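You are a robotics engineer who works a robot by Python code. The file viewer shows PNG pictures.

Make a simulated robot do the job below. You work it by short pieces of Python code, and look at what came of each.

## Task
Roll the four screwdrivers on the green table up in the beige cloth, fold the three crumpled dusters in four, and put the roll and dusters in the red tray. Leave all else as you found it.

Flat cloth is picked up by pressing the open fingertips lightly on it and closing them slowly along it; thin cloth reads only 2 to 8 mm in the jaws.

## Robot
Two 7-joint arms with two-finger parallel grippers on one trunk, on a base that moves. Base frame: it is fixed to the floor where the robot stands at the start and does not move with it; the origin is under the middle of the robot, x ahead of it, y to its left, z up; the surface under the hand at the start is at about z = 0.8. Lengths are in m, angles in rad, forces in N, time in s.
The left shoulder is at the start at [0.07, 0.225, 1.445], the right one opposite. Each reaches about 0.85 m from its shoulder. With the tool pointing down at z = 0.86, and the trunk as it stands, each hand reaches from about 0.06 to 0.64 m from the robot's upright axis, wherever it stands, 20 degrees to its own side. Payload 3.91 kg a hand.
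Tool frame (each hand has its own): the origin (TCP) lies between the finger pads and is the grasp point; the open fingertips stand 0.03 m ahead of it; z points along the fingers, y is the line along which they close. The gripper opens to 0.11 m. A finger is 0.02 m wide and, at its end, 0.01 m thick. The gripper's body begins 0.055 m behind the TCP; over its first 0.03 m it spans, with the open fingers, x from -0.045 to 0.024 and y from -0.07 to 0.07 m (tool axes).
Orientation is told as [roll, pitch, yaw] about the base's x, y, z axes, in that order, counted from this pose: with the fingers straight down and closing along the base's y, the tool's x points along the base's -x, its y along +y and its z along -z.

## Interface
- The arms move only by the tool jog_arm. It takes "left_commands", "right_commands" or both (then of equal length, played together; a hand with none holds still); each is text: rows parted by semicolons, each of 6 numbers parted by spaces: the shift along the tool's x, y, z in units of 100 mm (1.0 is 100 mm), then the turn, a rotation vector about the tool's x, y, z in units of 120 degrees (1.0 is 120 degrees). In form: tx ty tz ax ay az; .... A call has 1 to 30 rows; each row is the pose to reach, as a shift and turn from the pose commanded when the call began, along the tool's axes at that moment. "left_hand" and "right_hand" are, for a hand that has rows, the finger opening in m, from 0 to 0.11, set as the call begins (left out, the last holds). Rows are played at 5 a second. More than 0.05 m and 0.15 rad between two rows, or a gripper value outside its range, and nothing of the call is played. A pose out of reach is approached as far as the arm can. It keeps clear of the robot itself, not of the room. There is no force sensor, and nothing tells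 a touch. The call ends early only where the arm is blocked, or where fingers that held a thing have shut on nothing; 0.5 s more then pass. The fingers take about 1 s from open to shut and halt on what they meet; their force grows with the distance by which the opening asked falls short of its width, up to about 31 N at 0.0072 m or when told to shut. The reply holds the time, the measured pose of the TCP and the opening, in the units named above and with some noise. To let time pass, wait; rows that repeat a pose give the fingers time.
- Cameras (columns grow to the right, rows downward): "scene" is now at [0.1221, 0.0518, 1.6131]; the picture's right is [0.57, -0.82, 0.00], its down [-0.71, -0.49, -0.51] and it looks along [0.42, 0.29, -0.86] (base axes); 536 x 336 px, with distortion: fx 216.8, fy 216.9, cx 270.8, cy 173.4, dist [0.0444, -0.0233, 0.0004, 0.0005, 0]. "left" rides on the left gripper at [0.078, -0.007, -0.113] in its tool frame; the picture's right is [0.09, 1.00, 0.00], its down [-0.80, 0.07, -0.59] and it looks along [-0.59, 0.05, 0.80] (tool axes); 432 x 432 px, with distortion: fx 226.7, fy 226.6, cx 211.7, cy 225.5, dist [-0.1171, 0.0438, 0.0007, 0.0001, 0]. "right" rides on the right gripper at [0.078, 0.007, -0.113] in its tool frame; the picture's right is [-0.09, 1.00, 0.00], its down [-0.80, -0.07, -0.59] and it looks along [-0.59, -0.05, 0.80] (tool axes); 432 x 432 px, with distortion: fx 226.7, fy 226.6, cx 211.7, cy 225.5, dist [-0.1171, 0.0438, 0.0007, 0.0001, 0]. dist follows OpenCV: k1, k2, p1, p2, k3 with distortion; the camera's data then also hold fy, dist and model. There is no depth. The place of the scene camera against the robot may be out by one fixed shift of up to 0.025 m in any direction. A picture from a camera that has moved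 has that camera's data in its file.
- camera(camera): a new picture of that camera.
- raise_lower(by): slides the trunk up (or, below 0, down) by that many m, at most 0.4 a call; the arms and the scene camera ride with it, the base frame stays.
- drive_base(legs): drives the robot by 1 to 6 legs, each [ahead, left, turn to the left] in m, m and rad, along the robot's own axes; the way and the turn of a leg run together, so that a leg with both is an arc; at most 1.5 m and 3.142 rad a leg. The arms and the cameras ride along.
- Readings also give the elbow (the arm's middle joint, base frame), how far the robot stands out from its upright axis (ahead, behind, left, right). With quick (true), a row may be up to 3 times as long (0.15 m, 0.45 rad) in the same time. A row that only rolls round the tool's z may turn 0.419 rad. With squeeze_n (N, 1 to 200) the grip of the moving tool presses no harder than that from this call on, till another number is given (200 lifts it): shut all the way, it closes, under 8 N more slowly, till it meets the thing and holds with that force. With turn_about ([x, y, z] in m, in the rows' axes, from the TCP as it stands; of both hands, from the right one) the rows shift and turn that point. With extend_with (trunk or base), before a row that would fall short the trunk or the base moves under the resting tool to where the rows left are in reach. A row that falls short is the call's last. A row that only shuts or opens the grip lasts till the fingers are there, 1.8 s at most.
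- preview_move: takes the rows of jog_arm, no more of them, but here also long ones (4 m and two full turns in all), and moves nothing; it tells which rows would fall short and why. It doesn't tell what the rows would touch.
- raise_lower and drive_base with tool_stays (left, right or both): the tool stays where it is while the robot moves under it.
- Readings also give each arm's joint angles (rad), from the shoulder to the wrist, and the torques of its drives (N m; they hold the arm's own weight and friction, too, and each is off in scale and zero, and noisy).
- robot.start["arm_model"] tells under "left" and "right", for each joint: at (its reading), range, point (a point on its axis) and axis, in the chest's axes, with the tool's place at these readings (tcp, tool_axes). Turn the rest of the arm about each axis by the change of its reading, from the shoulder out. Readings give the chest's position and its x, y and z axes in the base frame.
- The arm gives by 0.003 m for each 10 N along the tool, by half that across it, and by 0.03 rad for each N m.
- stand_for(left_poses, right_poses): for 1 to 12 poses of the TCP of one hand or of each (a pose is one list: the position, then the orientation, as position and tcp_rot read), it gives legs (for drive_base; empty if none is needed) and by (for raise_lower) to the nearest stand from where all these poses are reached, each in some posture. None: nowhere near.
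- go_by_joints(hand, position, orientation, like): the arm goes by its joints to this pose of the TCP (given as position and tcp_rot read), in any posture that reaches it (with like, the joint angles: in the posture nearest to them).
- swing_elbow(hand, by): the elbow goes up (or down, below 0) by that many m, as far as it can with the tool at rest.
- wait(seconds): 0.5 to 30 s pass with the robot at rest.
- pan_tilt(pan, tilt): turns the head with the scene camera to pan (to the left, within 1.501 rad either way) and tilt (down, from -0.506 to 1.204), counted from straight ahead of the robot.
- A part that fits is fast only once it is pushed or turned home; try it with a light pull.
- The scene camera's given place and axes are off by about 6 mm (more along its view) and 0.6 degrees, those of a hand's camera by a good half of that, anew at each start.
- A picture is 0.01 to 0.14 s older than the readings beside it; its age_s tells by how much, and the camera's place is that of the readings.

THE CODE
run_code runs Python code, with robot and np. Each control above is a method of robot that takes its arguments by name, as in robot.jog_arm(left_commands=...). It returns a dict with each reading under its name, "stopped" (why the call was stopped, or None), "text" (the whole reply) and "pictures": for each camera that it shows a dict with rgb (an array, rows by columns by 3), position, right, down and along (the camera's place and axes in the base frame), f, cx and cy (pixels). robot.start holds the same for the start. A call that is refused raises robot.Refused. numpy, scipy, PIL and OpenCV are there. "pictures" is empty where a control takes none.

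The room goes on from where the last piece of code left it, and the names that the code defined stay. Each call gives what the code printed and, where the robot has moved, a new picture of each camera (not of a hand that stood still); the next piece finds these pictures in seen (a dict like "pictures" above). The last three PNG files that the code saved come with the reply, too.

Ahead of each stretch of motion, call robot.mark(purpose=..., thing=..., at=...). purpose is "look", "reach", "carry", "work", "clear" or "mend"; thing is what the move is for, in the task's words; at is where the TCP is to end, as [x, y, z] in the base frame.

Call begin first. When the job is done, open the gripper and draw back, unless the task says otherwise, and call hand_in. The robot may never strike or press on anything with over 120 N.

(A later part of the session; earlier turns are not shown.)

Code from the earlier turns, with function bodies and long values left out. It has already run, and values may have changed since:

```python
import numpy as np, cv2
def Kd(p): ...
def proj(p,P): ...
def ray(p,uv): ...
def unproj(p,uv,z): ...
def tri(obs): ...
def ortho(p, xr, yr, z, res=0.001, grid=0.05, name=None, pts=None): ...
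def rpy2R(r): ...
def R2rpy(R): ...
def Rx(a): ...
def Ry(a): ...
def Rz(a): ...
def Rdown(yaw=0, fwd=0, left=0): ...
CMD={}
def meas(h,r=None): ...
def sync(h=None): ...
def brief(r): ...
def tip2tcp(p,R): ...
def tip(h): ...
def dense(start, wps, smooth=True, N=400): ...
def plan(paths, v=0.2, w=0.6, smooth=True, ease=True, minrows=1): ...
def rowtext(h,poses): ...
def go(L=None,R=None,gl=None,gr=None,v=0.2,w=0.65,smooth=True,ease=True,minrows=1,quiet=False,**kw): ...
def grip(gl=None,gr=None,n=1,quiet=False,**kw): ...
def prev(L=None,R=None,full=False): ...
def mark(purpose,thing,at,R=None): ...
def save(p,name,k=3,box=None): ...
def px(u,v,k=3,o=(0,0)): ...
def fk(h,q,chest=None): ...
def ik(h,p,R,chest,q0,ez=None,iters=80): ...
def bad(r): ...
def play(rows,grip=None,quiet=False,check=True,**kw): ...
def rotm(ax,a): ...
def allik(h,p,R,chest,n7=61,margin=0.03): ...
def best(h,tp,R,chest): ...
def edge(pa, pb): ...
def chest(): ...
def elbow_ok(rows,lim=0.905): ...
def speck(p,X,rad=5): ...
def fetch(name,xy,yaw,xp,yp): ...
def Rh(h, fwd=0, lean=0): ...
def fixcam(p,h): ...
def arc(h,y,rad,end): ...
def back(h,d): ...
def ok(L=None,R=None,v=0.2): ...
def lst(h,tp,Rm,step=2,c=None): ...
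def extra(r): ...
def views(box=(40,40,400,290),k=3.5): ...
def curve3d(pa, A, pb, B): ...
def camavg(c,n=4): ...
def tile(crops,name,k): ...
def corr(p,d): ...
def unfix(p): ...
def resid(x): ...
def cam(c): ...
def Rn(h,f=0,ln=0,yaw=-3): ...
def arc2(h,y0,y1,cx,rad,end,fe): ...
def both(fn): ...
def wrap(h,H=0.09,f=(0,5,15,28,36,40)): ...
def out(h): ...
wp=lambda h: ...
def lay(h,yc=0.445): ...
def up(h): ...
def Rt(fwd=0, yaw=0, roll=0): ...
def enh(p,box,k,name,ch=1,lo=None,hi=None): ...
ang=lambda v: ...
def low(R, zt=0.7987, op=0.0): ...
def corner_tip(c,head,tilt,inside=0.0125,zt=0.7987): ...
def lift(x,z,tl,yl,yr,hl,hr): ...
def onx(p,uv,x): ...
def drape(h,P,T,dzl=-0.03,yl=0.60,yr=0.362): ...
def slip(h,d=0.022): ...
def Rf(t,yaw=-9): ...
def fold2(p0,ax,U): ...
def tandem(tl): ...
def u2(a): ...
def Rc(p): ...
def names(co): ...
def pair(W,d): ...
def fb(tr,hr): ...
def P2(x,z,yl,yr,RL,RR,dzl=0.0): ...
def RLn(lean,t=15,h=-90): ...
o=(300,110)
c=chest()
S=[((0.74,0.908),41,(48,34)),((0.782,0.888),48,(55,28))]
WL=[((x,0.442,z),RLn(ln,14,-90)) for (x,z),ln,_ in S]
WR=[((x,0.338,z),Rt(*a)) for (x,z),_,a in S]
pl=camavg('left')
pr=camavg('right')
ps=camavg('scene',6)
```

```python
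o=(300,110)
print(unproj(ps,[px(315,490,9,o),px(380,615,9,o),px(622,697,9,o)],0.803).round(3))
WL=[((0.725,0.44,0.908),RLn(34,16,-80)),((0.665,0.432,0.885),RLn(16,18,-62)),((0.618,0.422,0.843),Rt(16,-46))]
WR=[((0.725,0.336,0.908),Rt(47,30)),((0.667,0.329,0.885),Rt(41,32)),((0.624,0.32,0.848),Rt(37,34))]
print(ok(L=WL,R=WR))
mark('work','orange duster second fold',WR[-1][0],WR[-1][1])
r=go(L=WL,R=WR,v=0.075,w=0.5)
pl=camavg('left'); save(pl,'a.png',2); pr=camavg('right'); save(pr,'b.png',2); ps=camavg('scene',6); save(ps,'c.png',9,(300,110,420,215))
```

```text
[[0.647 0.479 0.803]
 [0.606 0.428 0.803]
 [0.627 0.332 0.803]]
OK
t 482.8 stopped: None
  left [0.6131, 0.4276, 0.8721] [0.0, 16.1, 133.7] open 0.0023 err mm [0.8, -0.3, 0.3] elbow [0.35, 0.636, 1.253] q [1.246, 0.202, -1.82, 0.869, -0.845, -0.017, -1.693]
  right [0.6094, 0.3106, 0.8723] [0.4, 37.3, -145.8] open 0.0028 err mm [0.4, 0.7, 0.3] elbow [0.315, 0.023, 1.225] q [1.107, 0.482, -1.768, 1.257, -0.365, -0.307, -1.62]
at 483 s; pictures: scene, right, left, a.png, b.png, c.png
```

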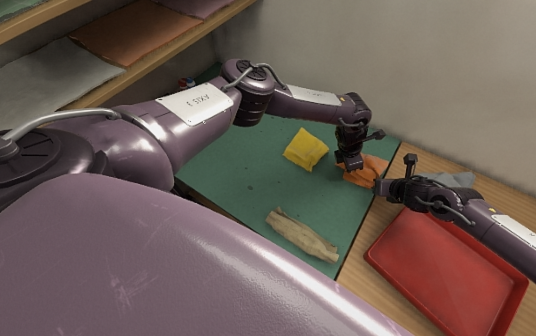

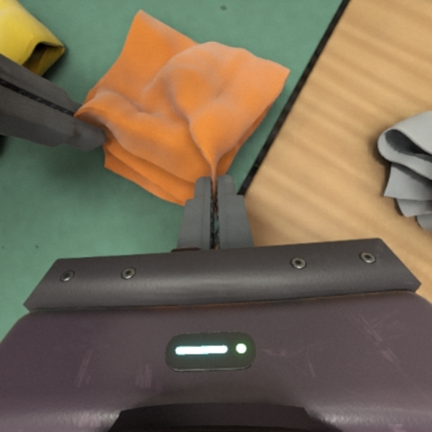

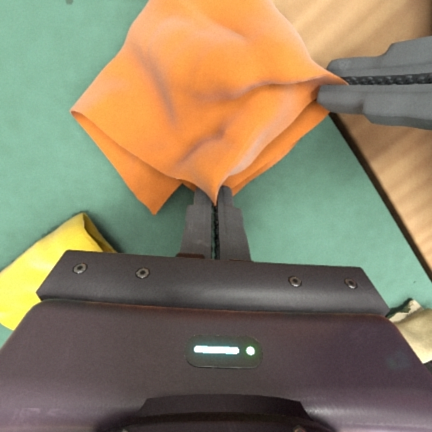

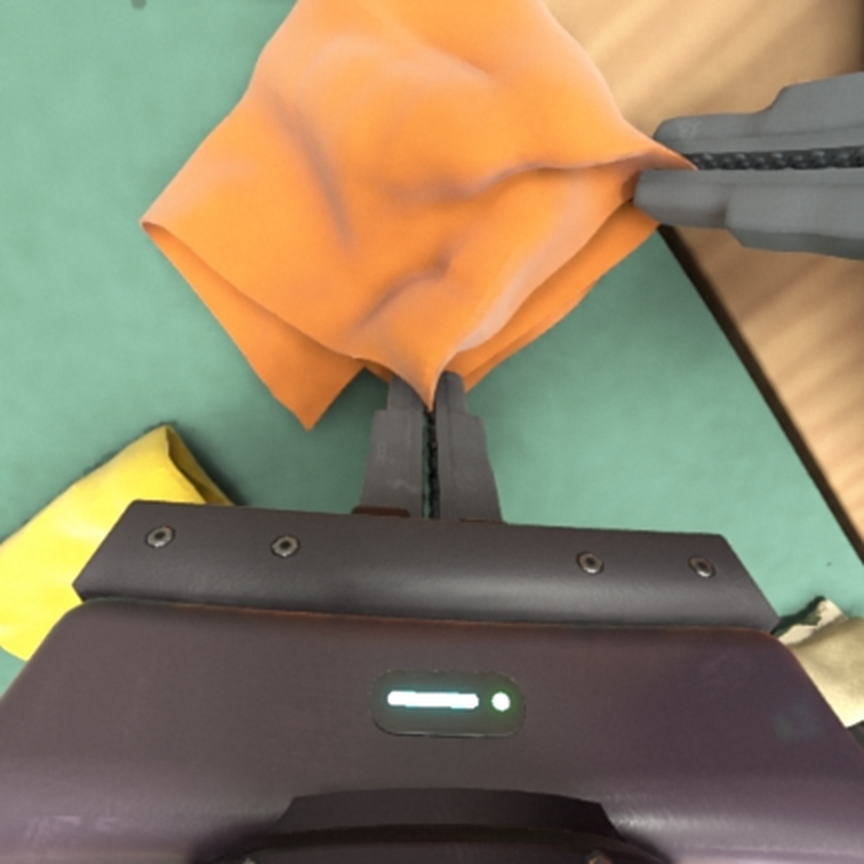

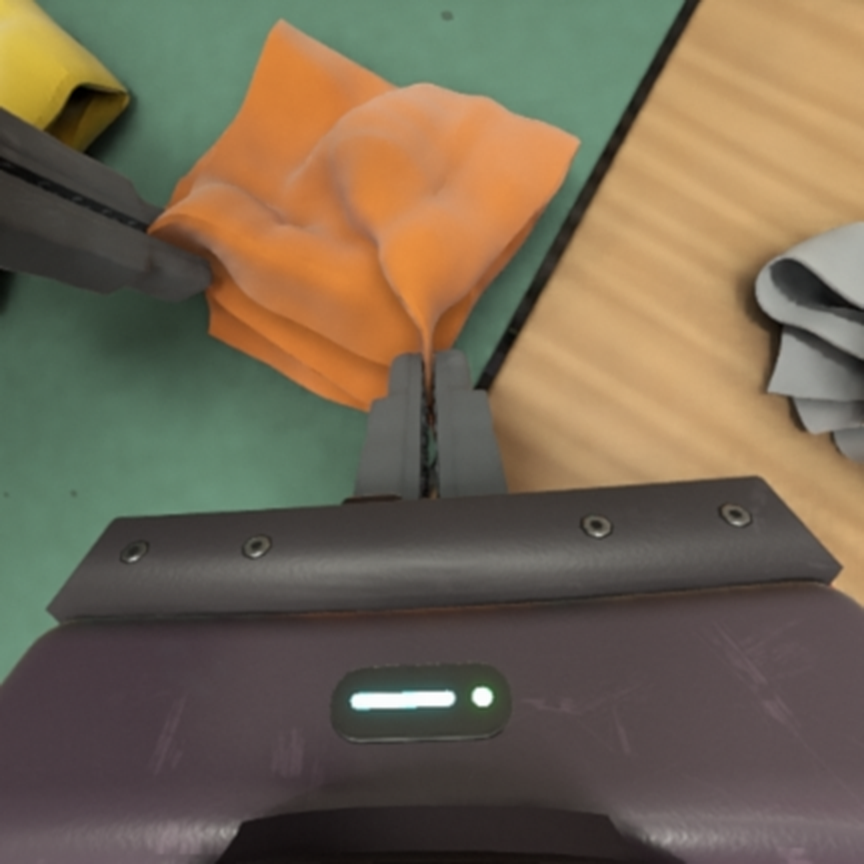

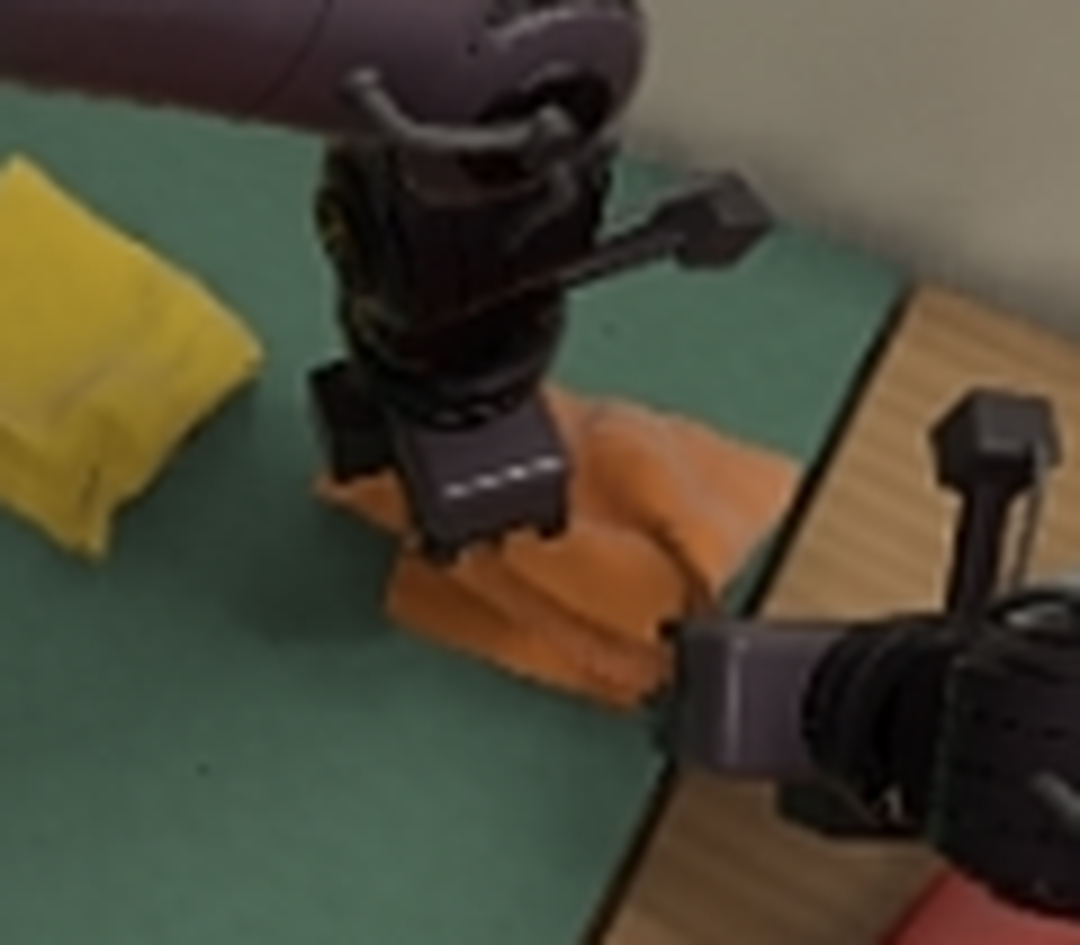

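```python
o=(300,110)
print('outer',unproj(pl,[px(310,430,2)],0.802).round(3))
print('inner',tri([(pr,px(210,333,2)),(ps,px(385,610,9,o))]), unproj(pr,[px(210,333,2)],0.804).round(3))
print('crease2 left',tri([(pl,px(142,220,2)),(pr,px(280,18,2))]))
print('apex',tri([(pr,px(579,143,2)),(ps,px(800,465,9,o))]))
print('crease end',tri([(pl,px(658,230,2)),(ps,px(628,708,9,o))]))
print('left inner edge',unproj(pl,[px(365,368,2),px(470,388,2),px(550,325,2)],0.804).round(3))
ortho(pl,(0.55,0.8),(0.27,0.53),0.804,res=0.0003,grid=0.02,name='a.png')
ortho(pr,(0.55,0.8),(0.27,0.53),0.804,res=0.0003,grid=0.02,name='b.png')
```

```text
outer [[0.634 0.478 0.802]]
inner (array([0.60165956, 0.42537097, 0.81003589]), [np.float64(0.0031), np.float64(0.0031)]) [[0.6   0.426 0.804]]
crease2 left (array([0.73057445, 0.45564515, 0.83035275]), [np.float64(0.0002), np.float64(0.0002)])
apex (array([0.72653267, 0.31886655, 0.85261875]), [np.float64(0.0043), np.float64(0.0043)])
crease end (array([0.60542892, 0.32669531, 0.83271862]), [np.float64(0.0052), np.float64(0.0052)])
left inner edge [[0.637 0.439 0.804]
 [0.6   0.41  0.804]
 [0.598 0.367 0.804]]
at 483 s; pictures: a.png, b.png
```

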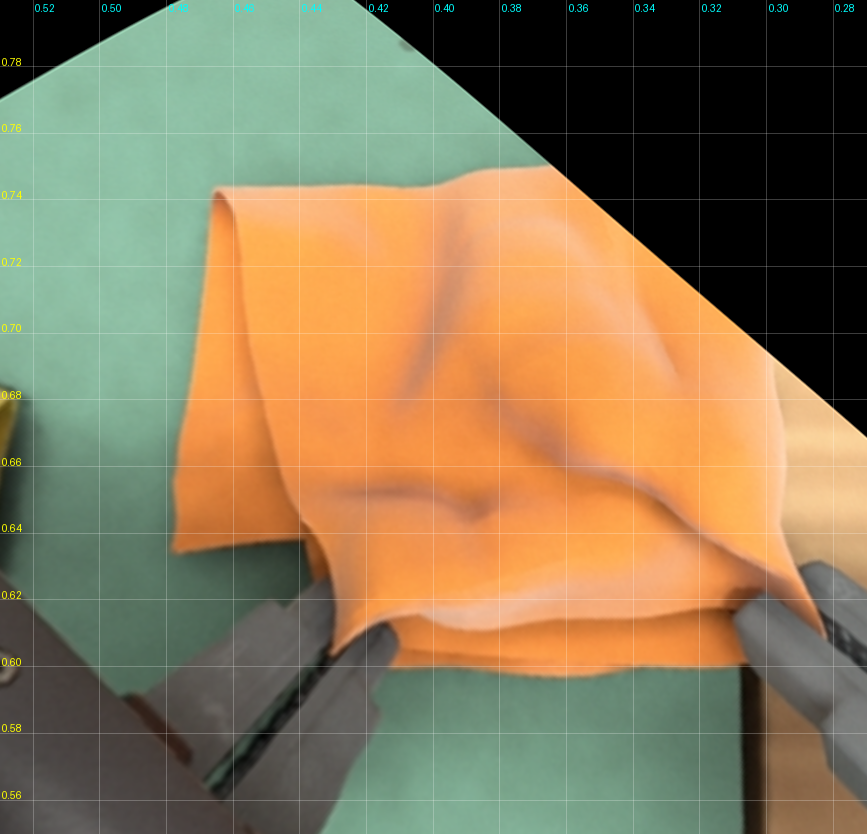

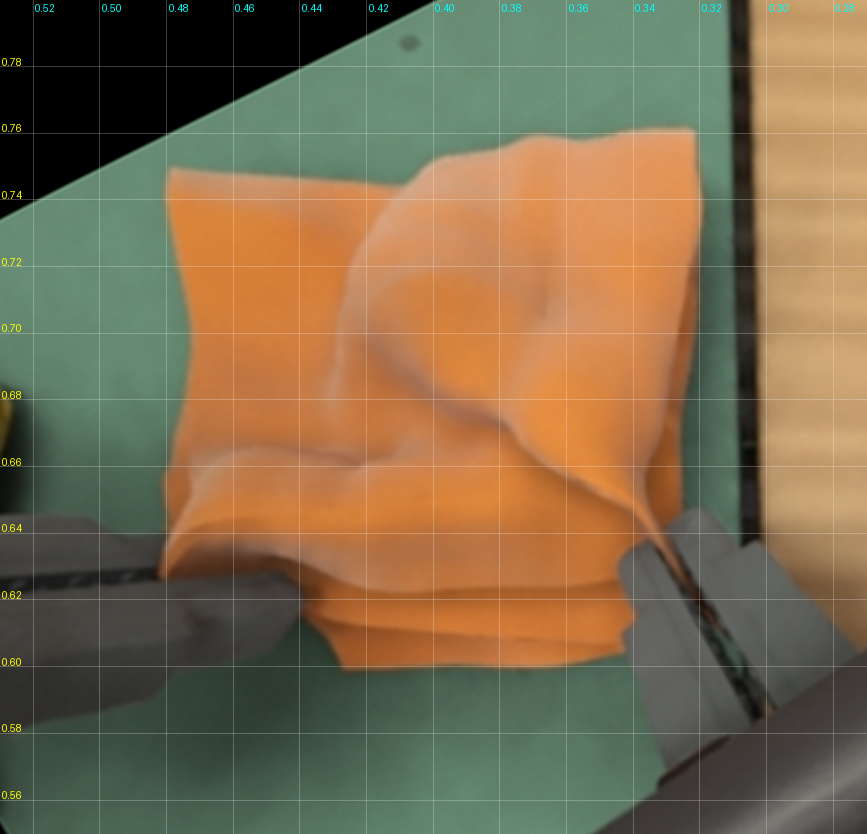

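```python
RL=Rt(14,-46); zl=low(RL,0.7997)
WL=[((0.619,0.410,0.82),RL),((0.619,0.408,zl),RL)]; WR=[((0.622,0.32,0.84),Rt(37,34))]*2
mark('mend','orange duster inner layer',(0.625,0.455,zl),RL)
r=go(L=WL,R=[((0.623,0.32,0.843),Rt(37,34)),((0.622,0.32,0.838),Rt(37,34))],v=0.05,quiet=True)
r=go(L=[((0.626,0.456,zl),RL)],R=[((0.622,0.352,0.838),Rt(37,34))],v=0.04)
pl=camavg('left'); save(pl,'a.png',2); pr=camavg('right'); save(pr,'b.png',2); ps=camavg('scene',6); save(ps,'c.png',9,(300,110,420,215))
```

```text
t 486.3 stopped: None
  left [0.6223, 0.4581, 0.8326] [0.2, 14.4, 133.8] open 0.0023 err mm [1.3, -3.1, 1.4] elbow [0.345, 0.611, 1.232] q [1.18, 0.117, -1.876, 0.613, -0.805, 0.103, -1.791]
  right [0.6072, 0.3427, 0.8624] [0.4, 37.3, -145.8] open 0.0028 err mm [0.2, 0.8, 0.4] elbow [0.32, 0.049, 1.215] q [1.082, 0.389, -1.765, 1.189, -0.36, -0.333, -1.611]
at 486 s; pictures: scene, right, left, a.png, b.png, c.png
```

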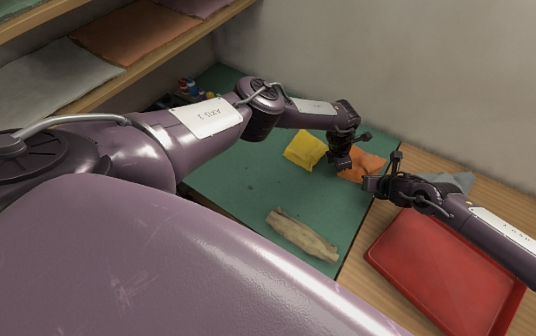

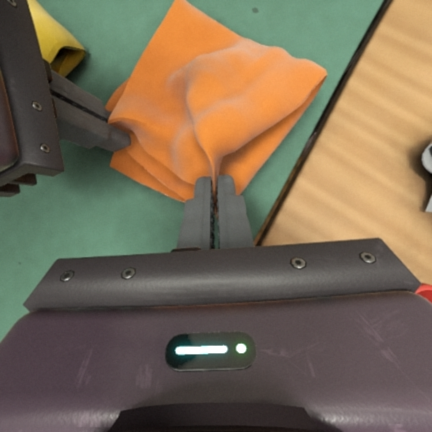

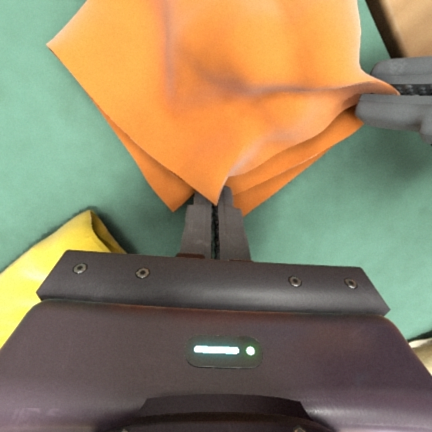

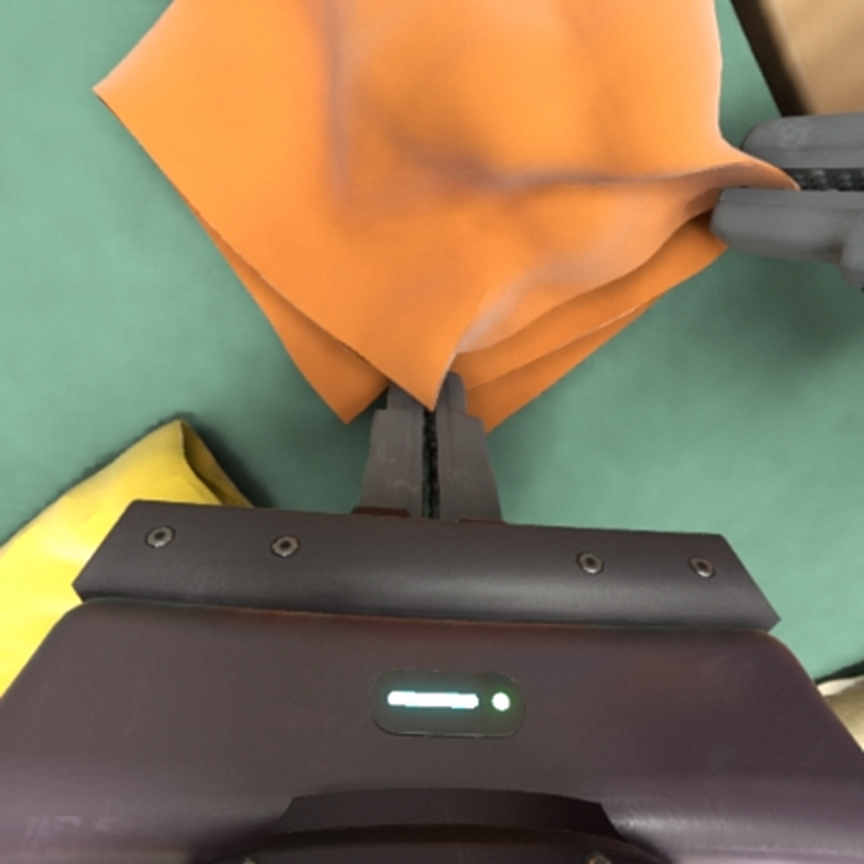

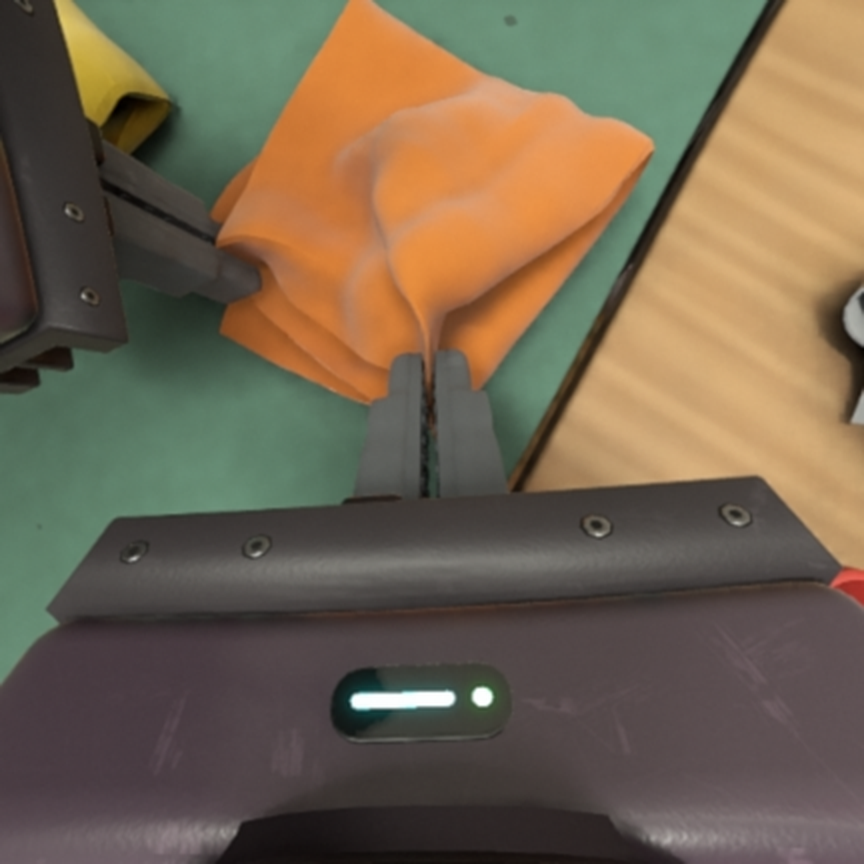

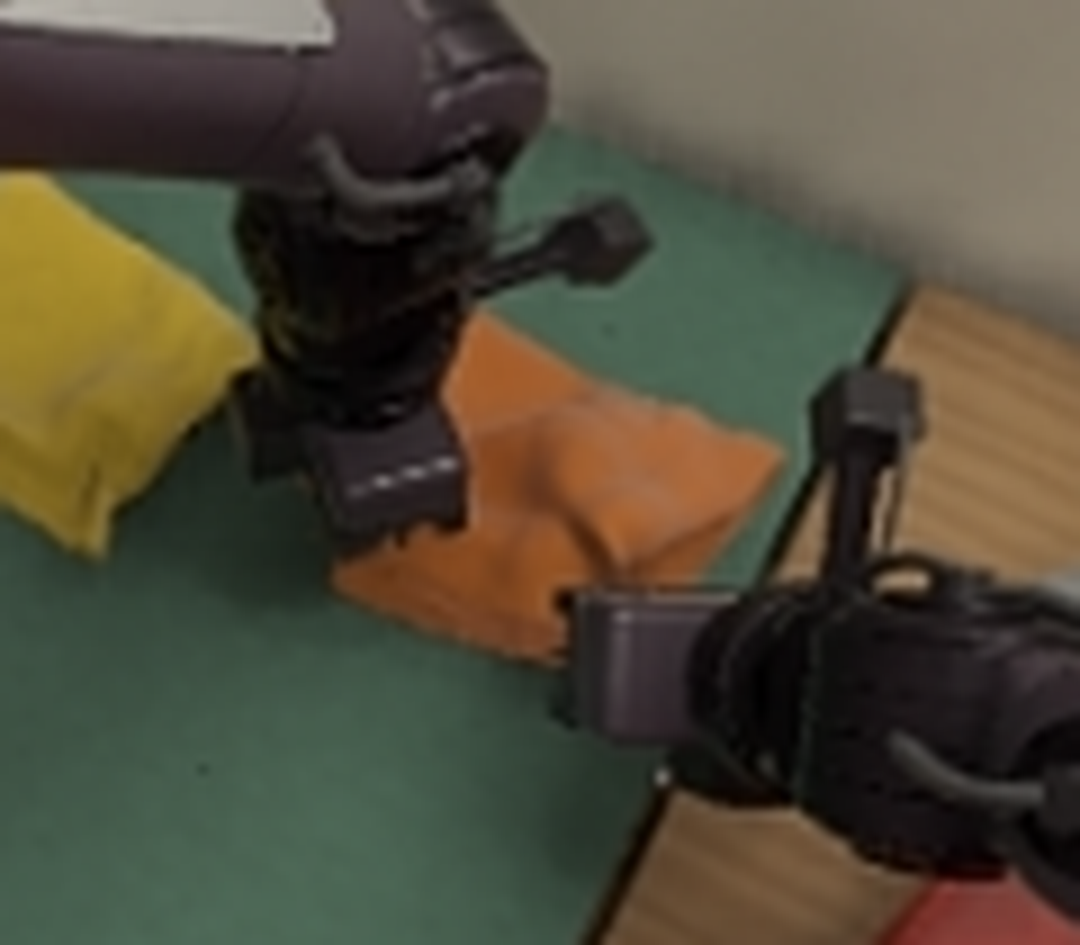

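```python
print('outer',unproj(pl,[px(347,424,2)],0.802).round(3),'inner',unproj(pr,[px(220,332,2)],0.802).round(3))
print('right lower edge',unproj(pr,[px(484,388,2),px(560,290,2),px(370,405,2)],0.808).round(3))
print('apex',tri([(pr,px(654,146,2)),(ps,px(784,455,9,o))]))
```

```text
outer [[0.638 0.482 0.802]] inner [[0.6   0.45  0.802]]
right lower edge [[0.634 0.336 0.808]
 [0.685 0.329 0.808]
 [0.605 0.373 0.808]]
apex (array([0.69828274, 0.33012163, 0.8858789 ]), [np.float64(0.0036), np.float64(0.0036)])
at 486 s; pictures: none, as the robot has not moved
```

```python
mark('work','orange duster second fold',(0.624,0.35,0.812),Rt(32,34))
r=go(L=[((0.628,0.456,0.811),Rt(16,-46))],R=[((0.624,0.35,0.812),Rt(32,34))],v=0.05,quiet=True)
mark('clear','orange duster',(0.56,0.27,0.93),Rt(35,25))
r=grip(gl=0.022,gr=0.022,n=1,quiet=True)
WL=[(slip('left',0.022)+[0,0,0.004],CMD['left'][1]),((0.585,0.50,0.87),Rt(22,-46)),((0.55,0.54,0.93),Rt(32,-44))]
WR=[(slip('right',0.028),CMD['right'][1]),((0.575,0.305,0.87),Rt(35,25)),((0.59,0.22,0.93),Rt(42,0))]
print(ok(L=WL,R=WR))
r=go(L=WL,R=WR,v=0.12)
pl=camavg('left'); save(pl,'a.png',2); pr=camavg('right'); save(pr,'b.png',2); ps=camavg('scene',6); save(ps,'c.png',2.5)
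```

```text
OK
t 491.8 stopped: None
  left [0.5394, 0.5513, 0.9551] [0.0, 32.0, 135.5] open 0.0223 err mm [0.8, 0.3, -0.3] elbow [0.247, 0.832, 1.298] q [1.302, 0.972, -1.791, 1.714, -0.583, -0.147, -1.738]
  right [0.5706, 0.2208, 0.9527] [0.4, 42.1, -179.6] open 0.0216 err mm [0.7, 0.8, 0.4] elbow [0.269, -0.053, 1.242] q [1.072, 0.784, -1.604, 1.735, -0.496, -0.883, -1.154]
at 492 s; pictures: scene, right, left, a.png, b.png, c.png
```

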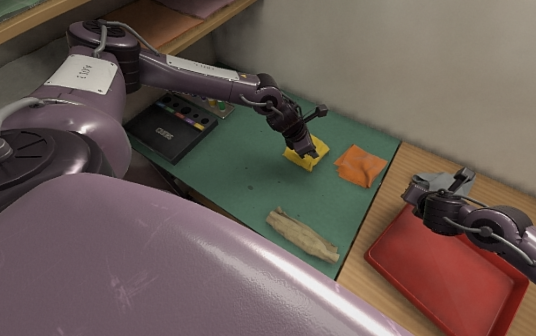

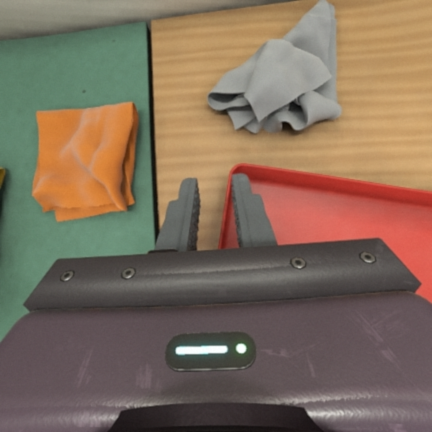

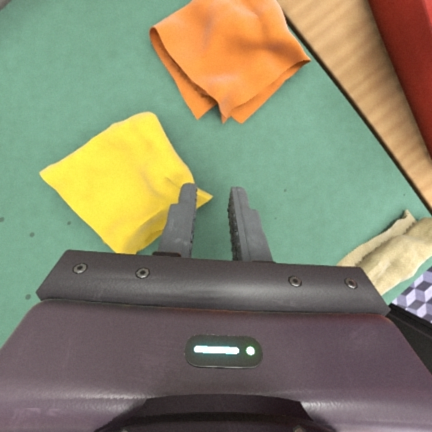

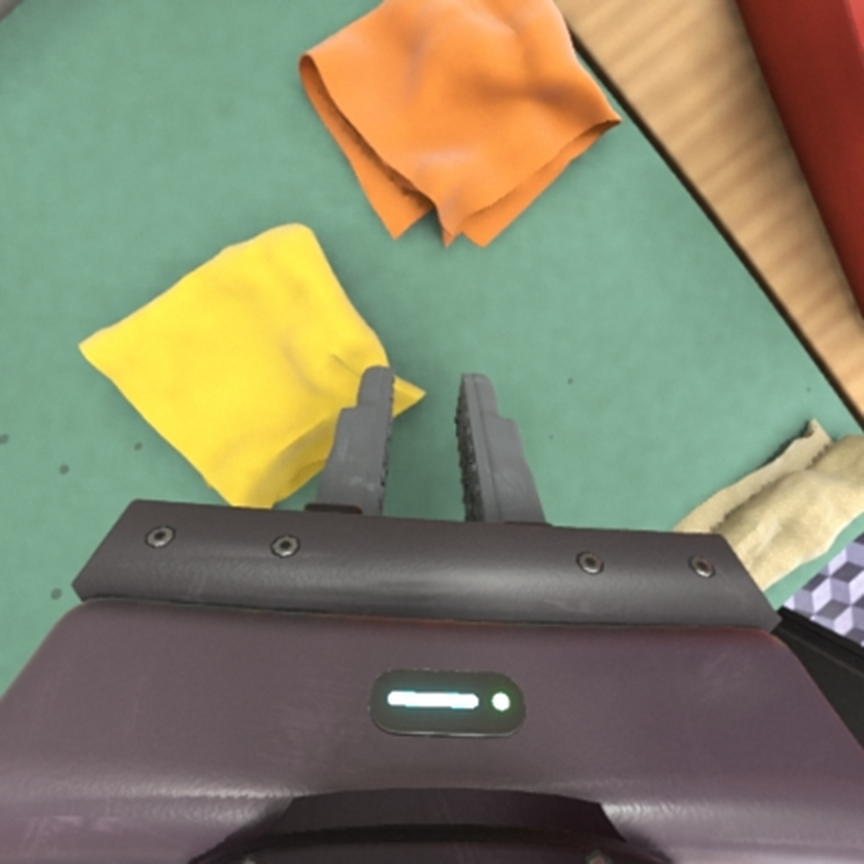

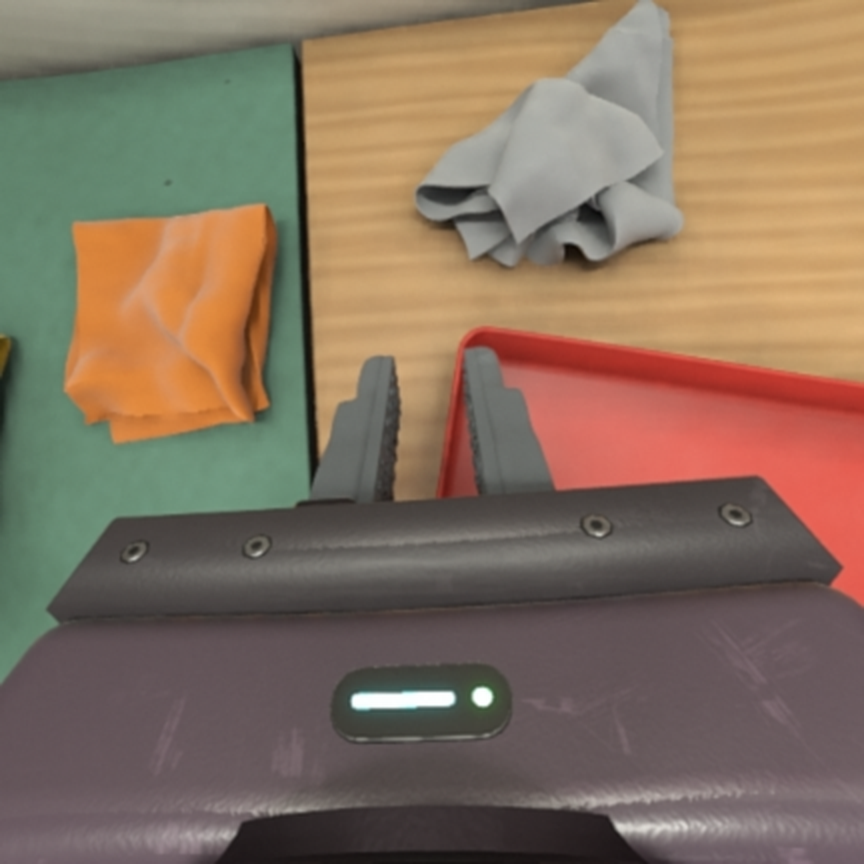

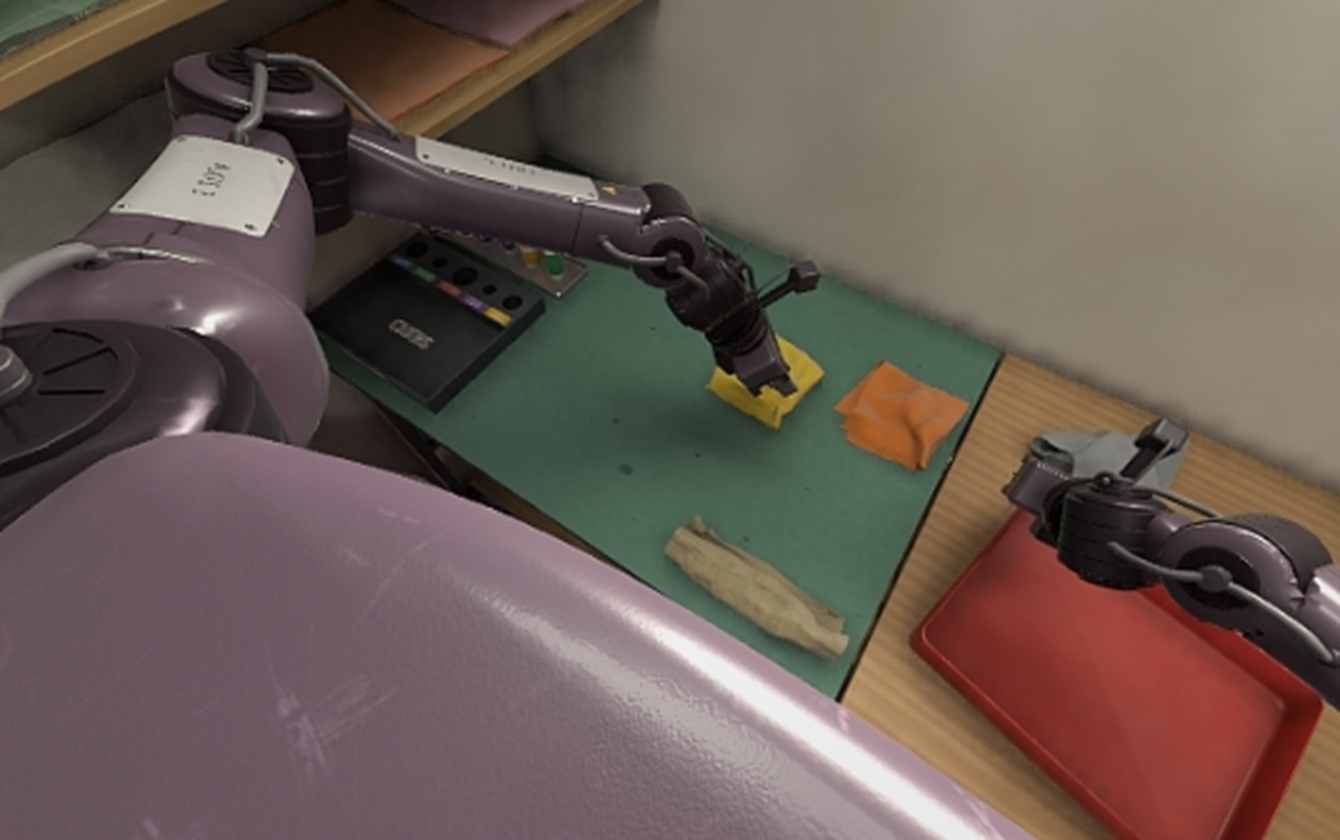

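```python
pr=camavg('right',8); pr_g1=pr; ps_g1=camavg('scene',8)
enh(pr,(195,0,355,150),7,'a.png')
for z in (0.80,0.82,0.84): print(z,unproj(pr,[px(520,241,2),px(470,260,2),px(664,154,2),px(489,190,2)],z).round(3).tolist())
```

```text
0.8 [[0.715, 0.159, 0.8], [0.704, 0.193, 0.8], [0.775, 0.053, 0.8], [0.755, 0.176, 0.8]]
0.82 [[0.704, 0.163, 0.82], [0.693, 0.195, 0.82], [0.759, 0.065, 0.82], [0.741, 0.179, 0.82]]
0.84 [[0.692, 0.167, 0.84], [0.682, 0.197, 0.84], [0.743, 0.076, 0.84], [0.726, 0.182, 0.84]]
at 492 s; pictures: a.png
```

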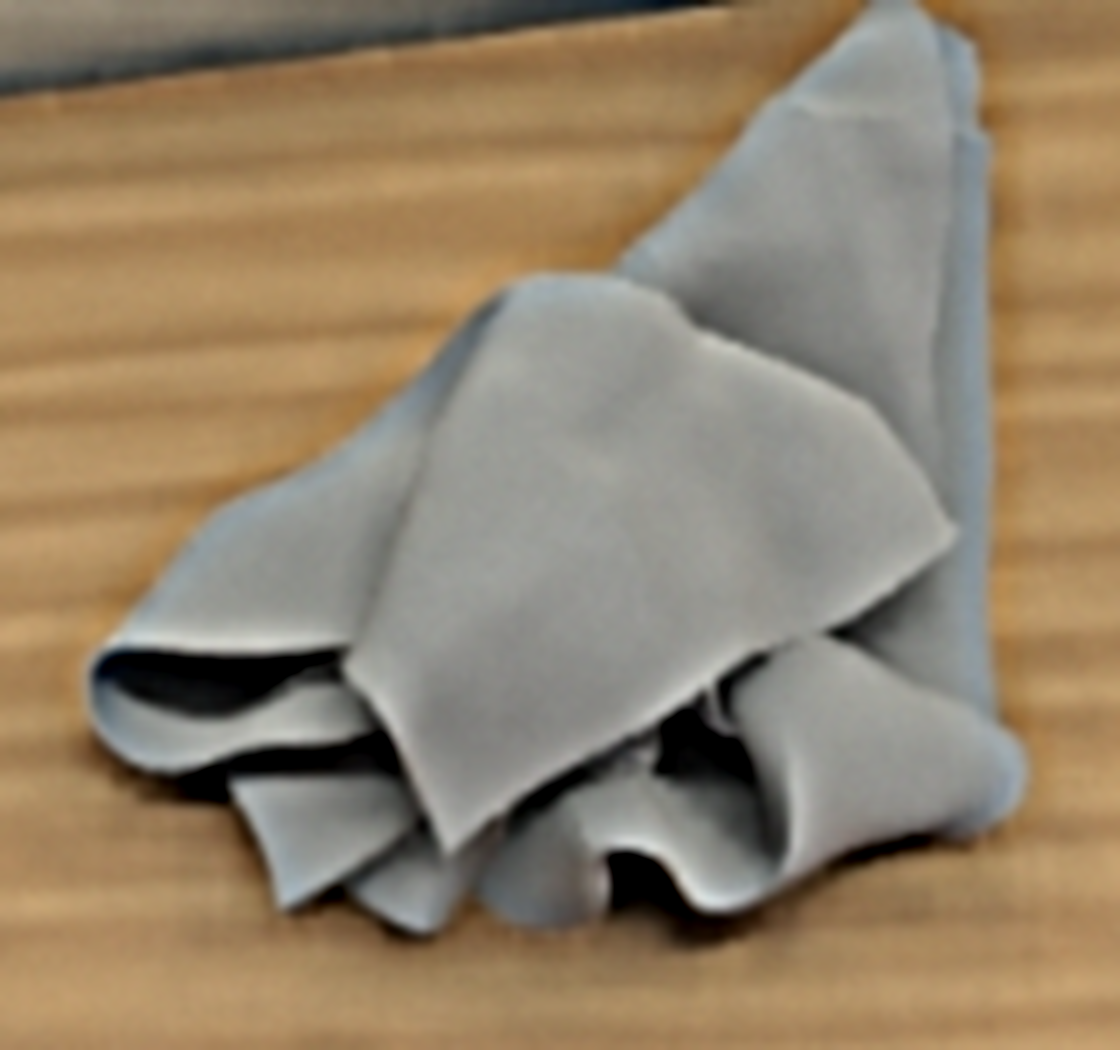

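```python
c=chest()
for t in (25,30,35,40): print(t,best('right',np.array([0.712,0.162,0.825]),Rt(t,-15,-90),c))
RG=Rt(35,-15,-90); pre=np.array([0.683,0.17,0.875])
print(ok(R=[(pre,RG),((0.712,0.162,0.825),RG)]))
mark('reach','grey duster corner',(0.712,0.162,0.828),RG)
r=go(R=[(pre,RG)],gr=0.026,v=0.16,w=0.7)
pr=camavg('right',6); pr_g2=pr; save(pr,'a.png',2.5)
```

```text
25 m0.54 z1.15
30 m0.63 z1.16
35 m0.71 z1.17
40 m0.75 z1.17
OK
t 495.7 stopped: None
  left [0.5383, 0.5515, 0.9553] [0.0, 32.0, 135.6] open 0.0223 err mm [-0.3, 0.5, -0.1] elbow [0.246, 0.832, 1.299] q [1.3, 0.974, -1.791, 1.717, -0.583, -0.148, -1.738]
  right [0.6667, 0.1741, 0.9003] [-35.0, 0.2, 75.0] open 0.0258 err mm [0.3, -0.4, 0.7] elbow [0.259, 0.031, 1.1469] q [0.698, 0.44, -0.895, 1.15, -0.443, -0.939, -0.103]
at 496 s; pictures: scene, right, a.png
```

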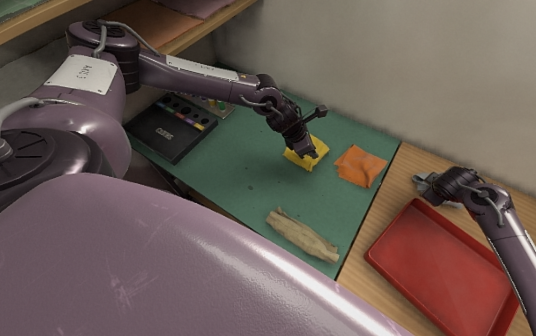

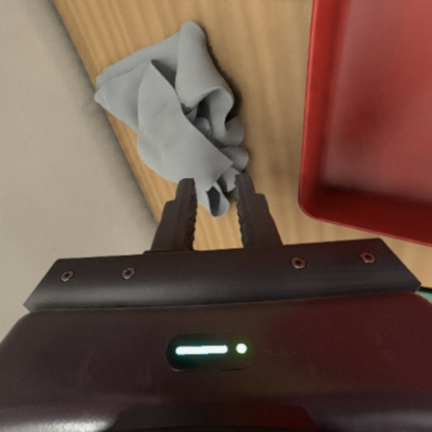

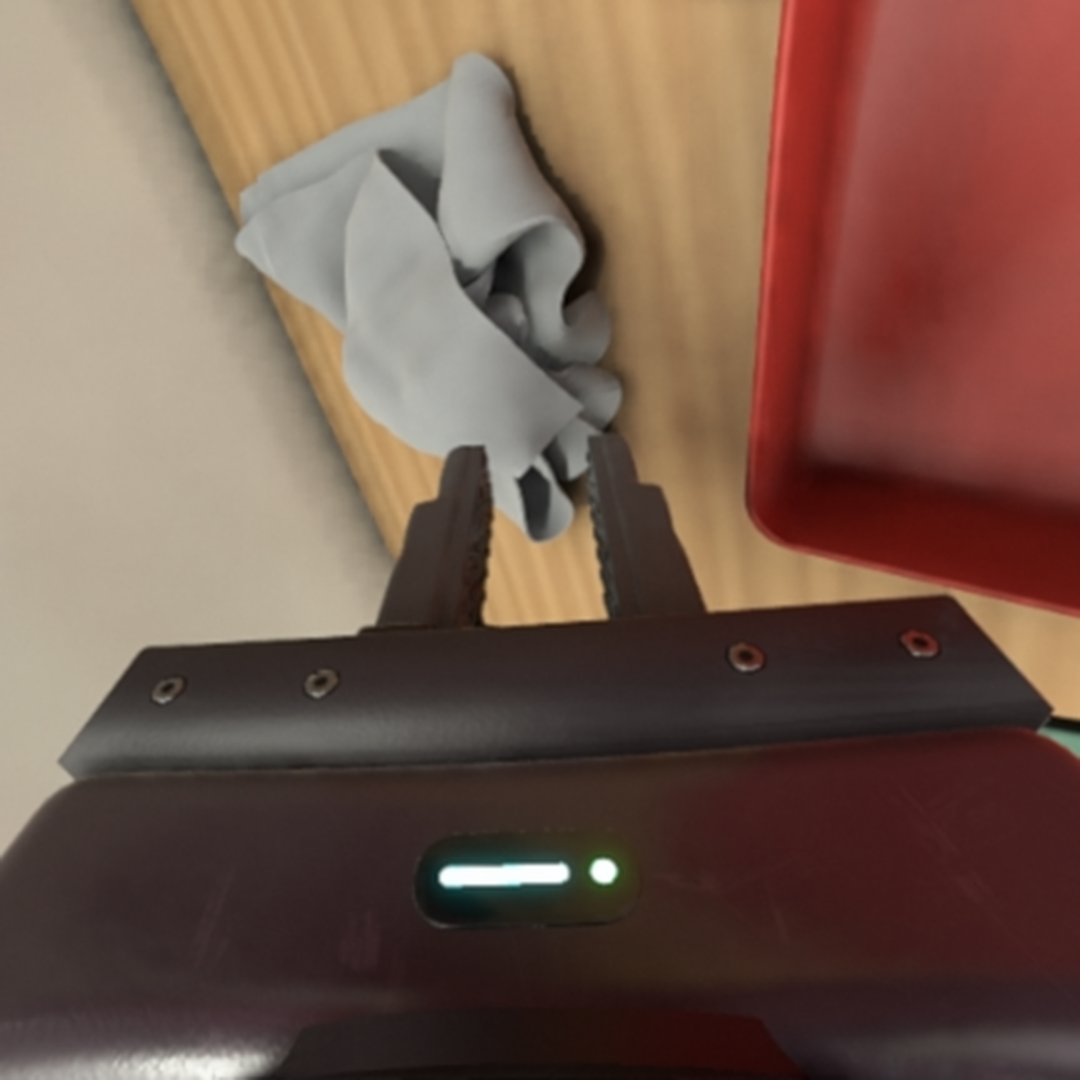

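```python
o=(195,0)
for nm,a,b in [('corner',(447,853),(582,407)),('left kink',(345,665),(518,478)),('right end',(955,530),(378,150)),('low corner',(283,908),(604,432)),('low fold',(425,935),(620,392)),('lowc2',(232,780),(565,480))]:
    X,e=tri([(pr_g1,px(*a,7,o)),(pr_g2,px(*b,2.5))]); print(nm,X.round(4),e)
enh(pr_g2,(170,90,280,230),8,'a.png')
print(tri([(pr_g1,px(484,326,2)),(pr_g2,px(757,530,2.5))]))
```

```text
corner [0.6989 0.1661 0.8257] [np.float64(0.0), np.float64(0.0)]
left kink [0.7219 0.1835 0.8446] [np.float64(0.001), np.float64(0.001)]
right end [0.7679 0.0603 0.8111] [np.float64(0.0004), np.float64(0.0004)]
low corner [0.7177 0.1905 0.783 ] [np.float64(0.0032), np.float64(0.0032)]
low fold [0.6944 0.1678 0.8062] [np.float64(0.0003), np.float64(0.0003)]
lowc2 [0.7276 0.2007 0.8093] [np.float64(0.0009), np.float64(0.0009)]
(array([0.6337237 , 0.1941086 , 0.85924122]), [np.float64(0.0014), np.float64(0.0014)])
at 496 s; pictures: a.png
```

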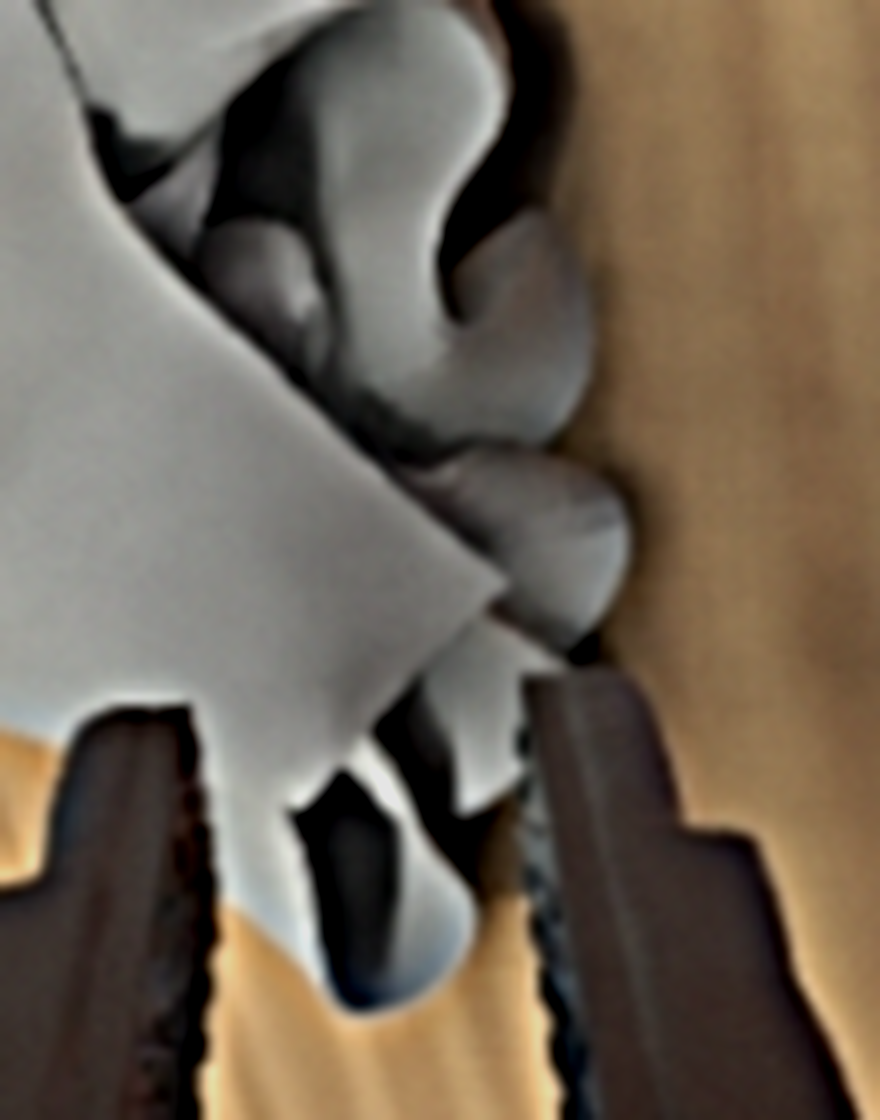

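```python
ps=camavg('scene',8); save(ps,'a.png',6,(355,185,536,336))
enh(pr_g1,(205,150,330,260),7,'b.png'); enh(pr_g2,(280,150,400,260),7,'c.png')
```

```text
at 496 s; pictures: a.png, b.png, c.png
```

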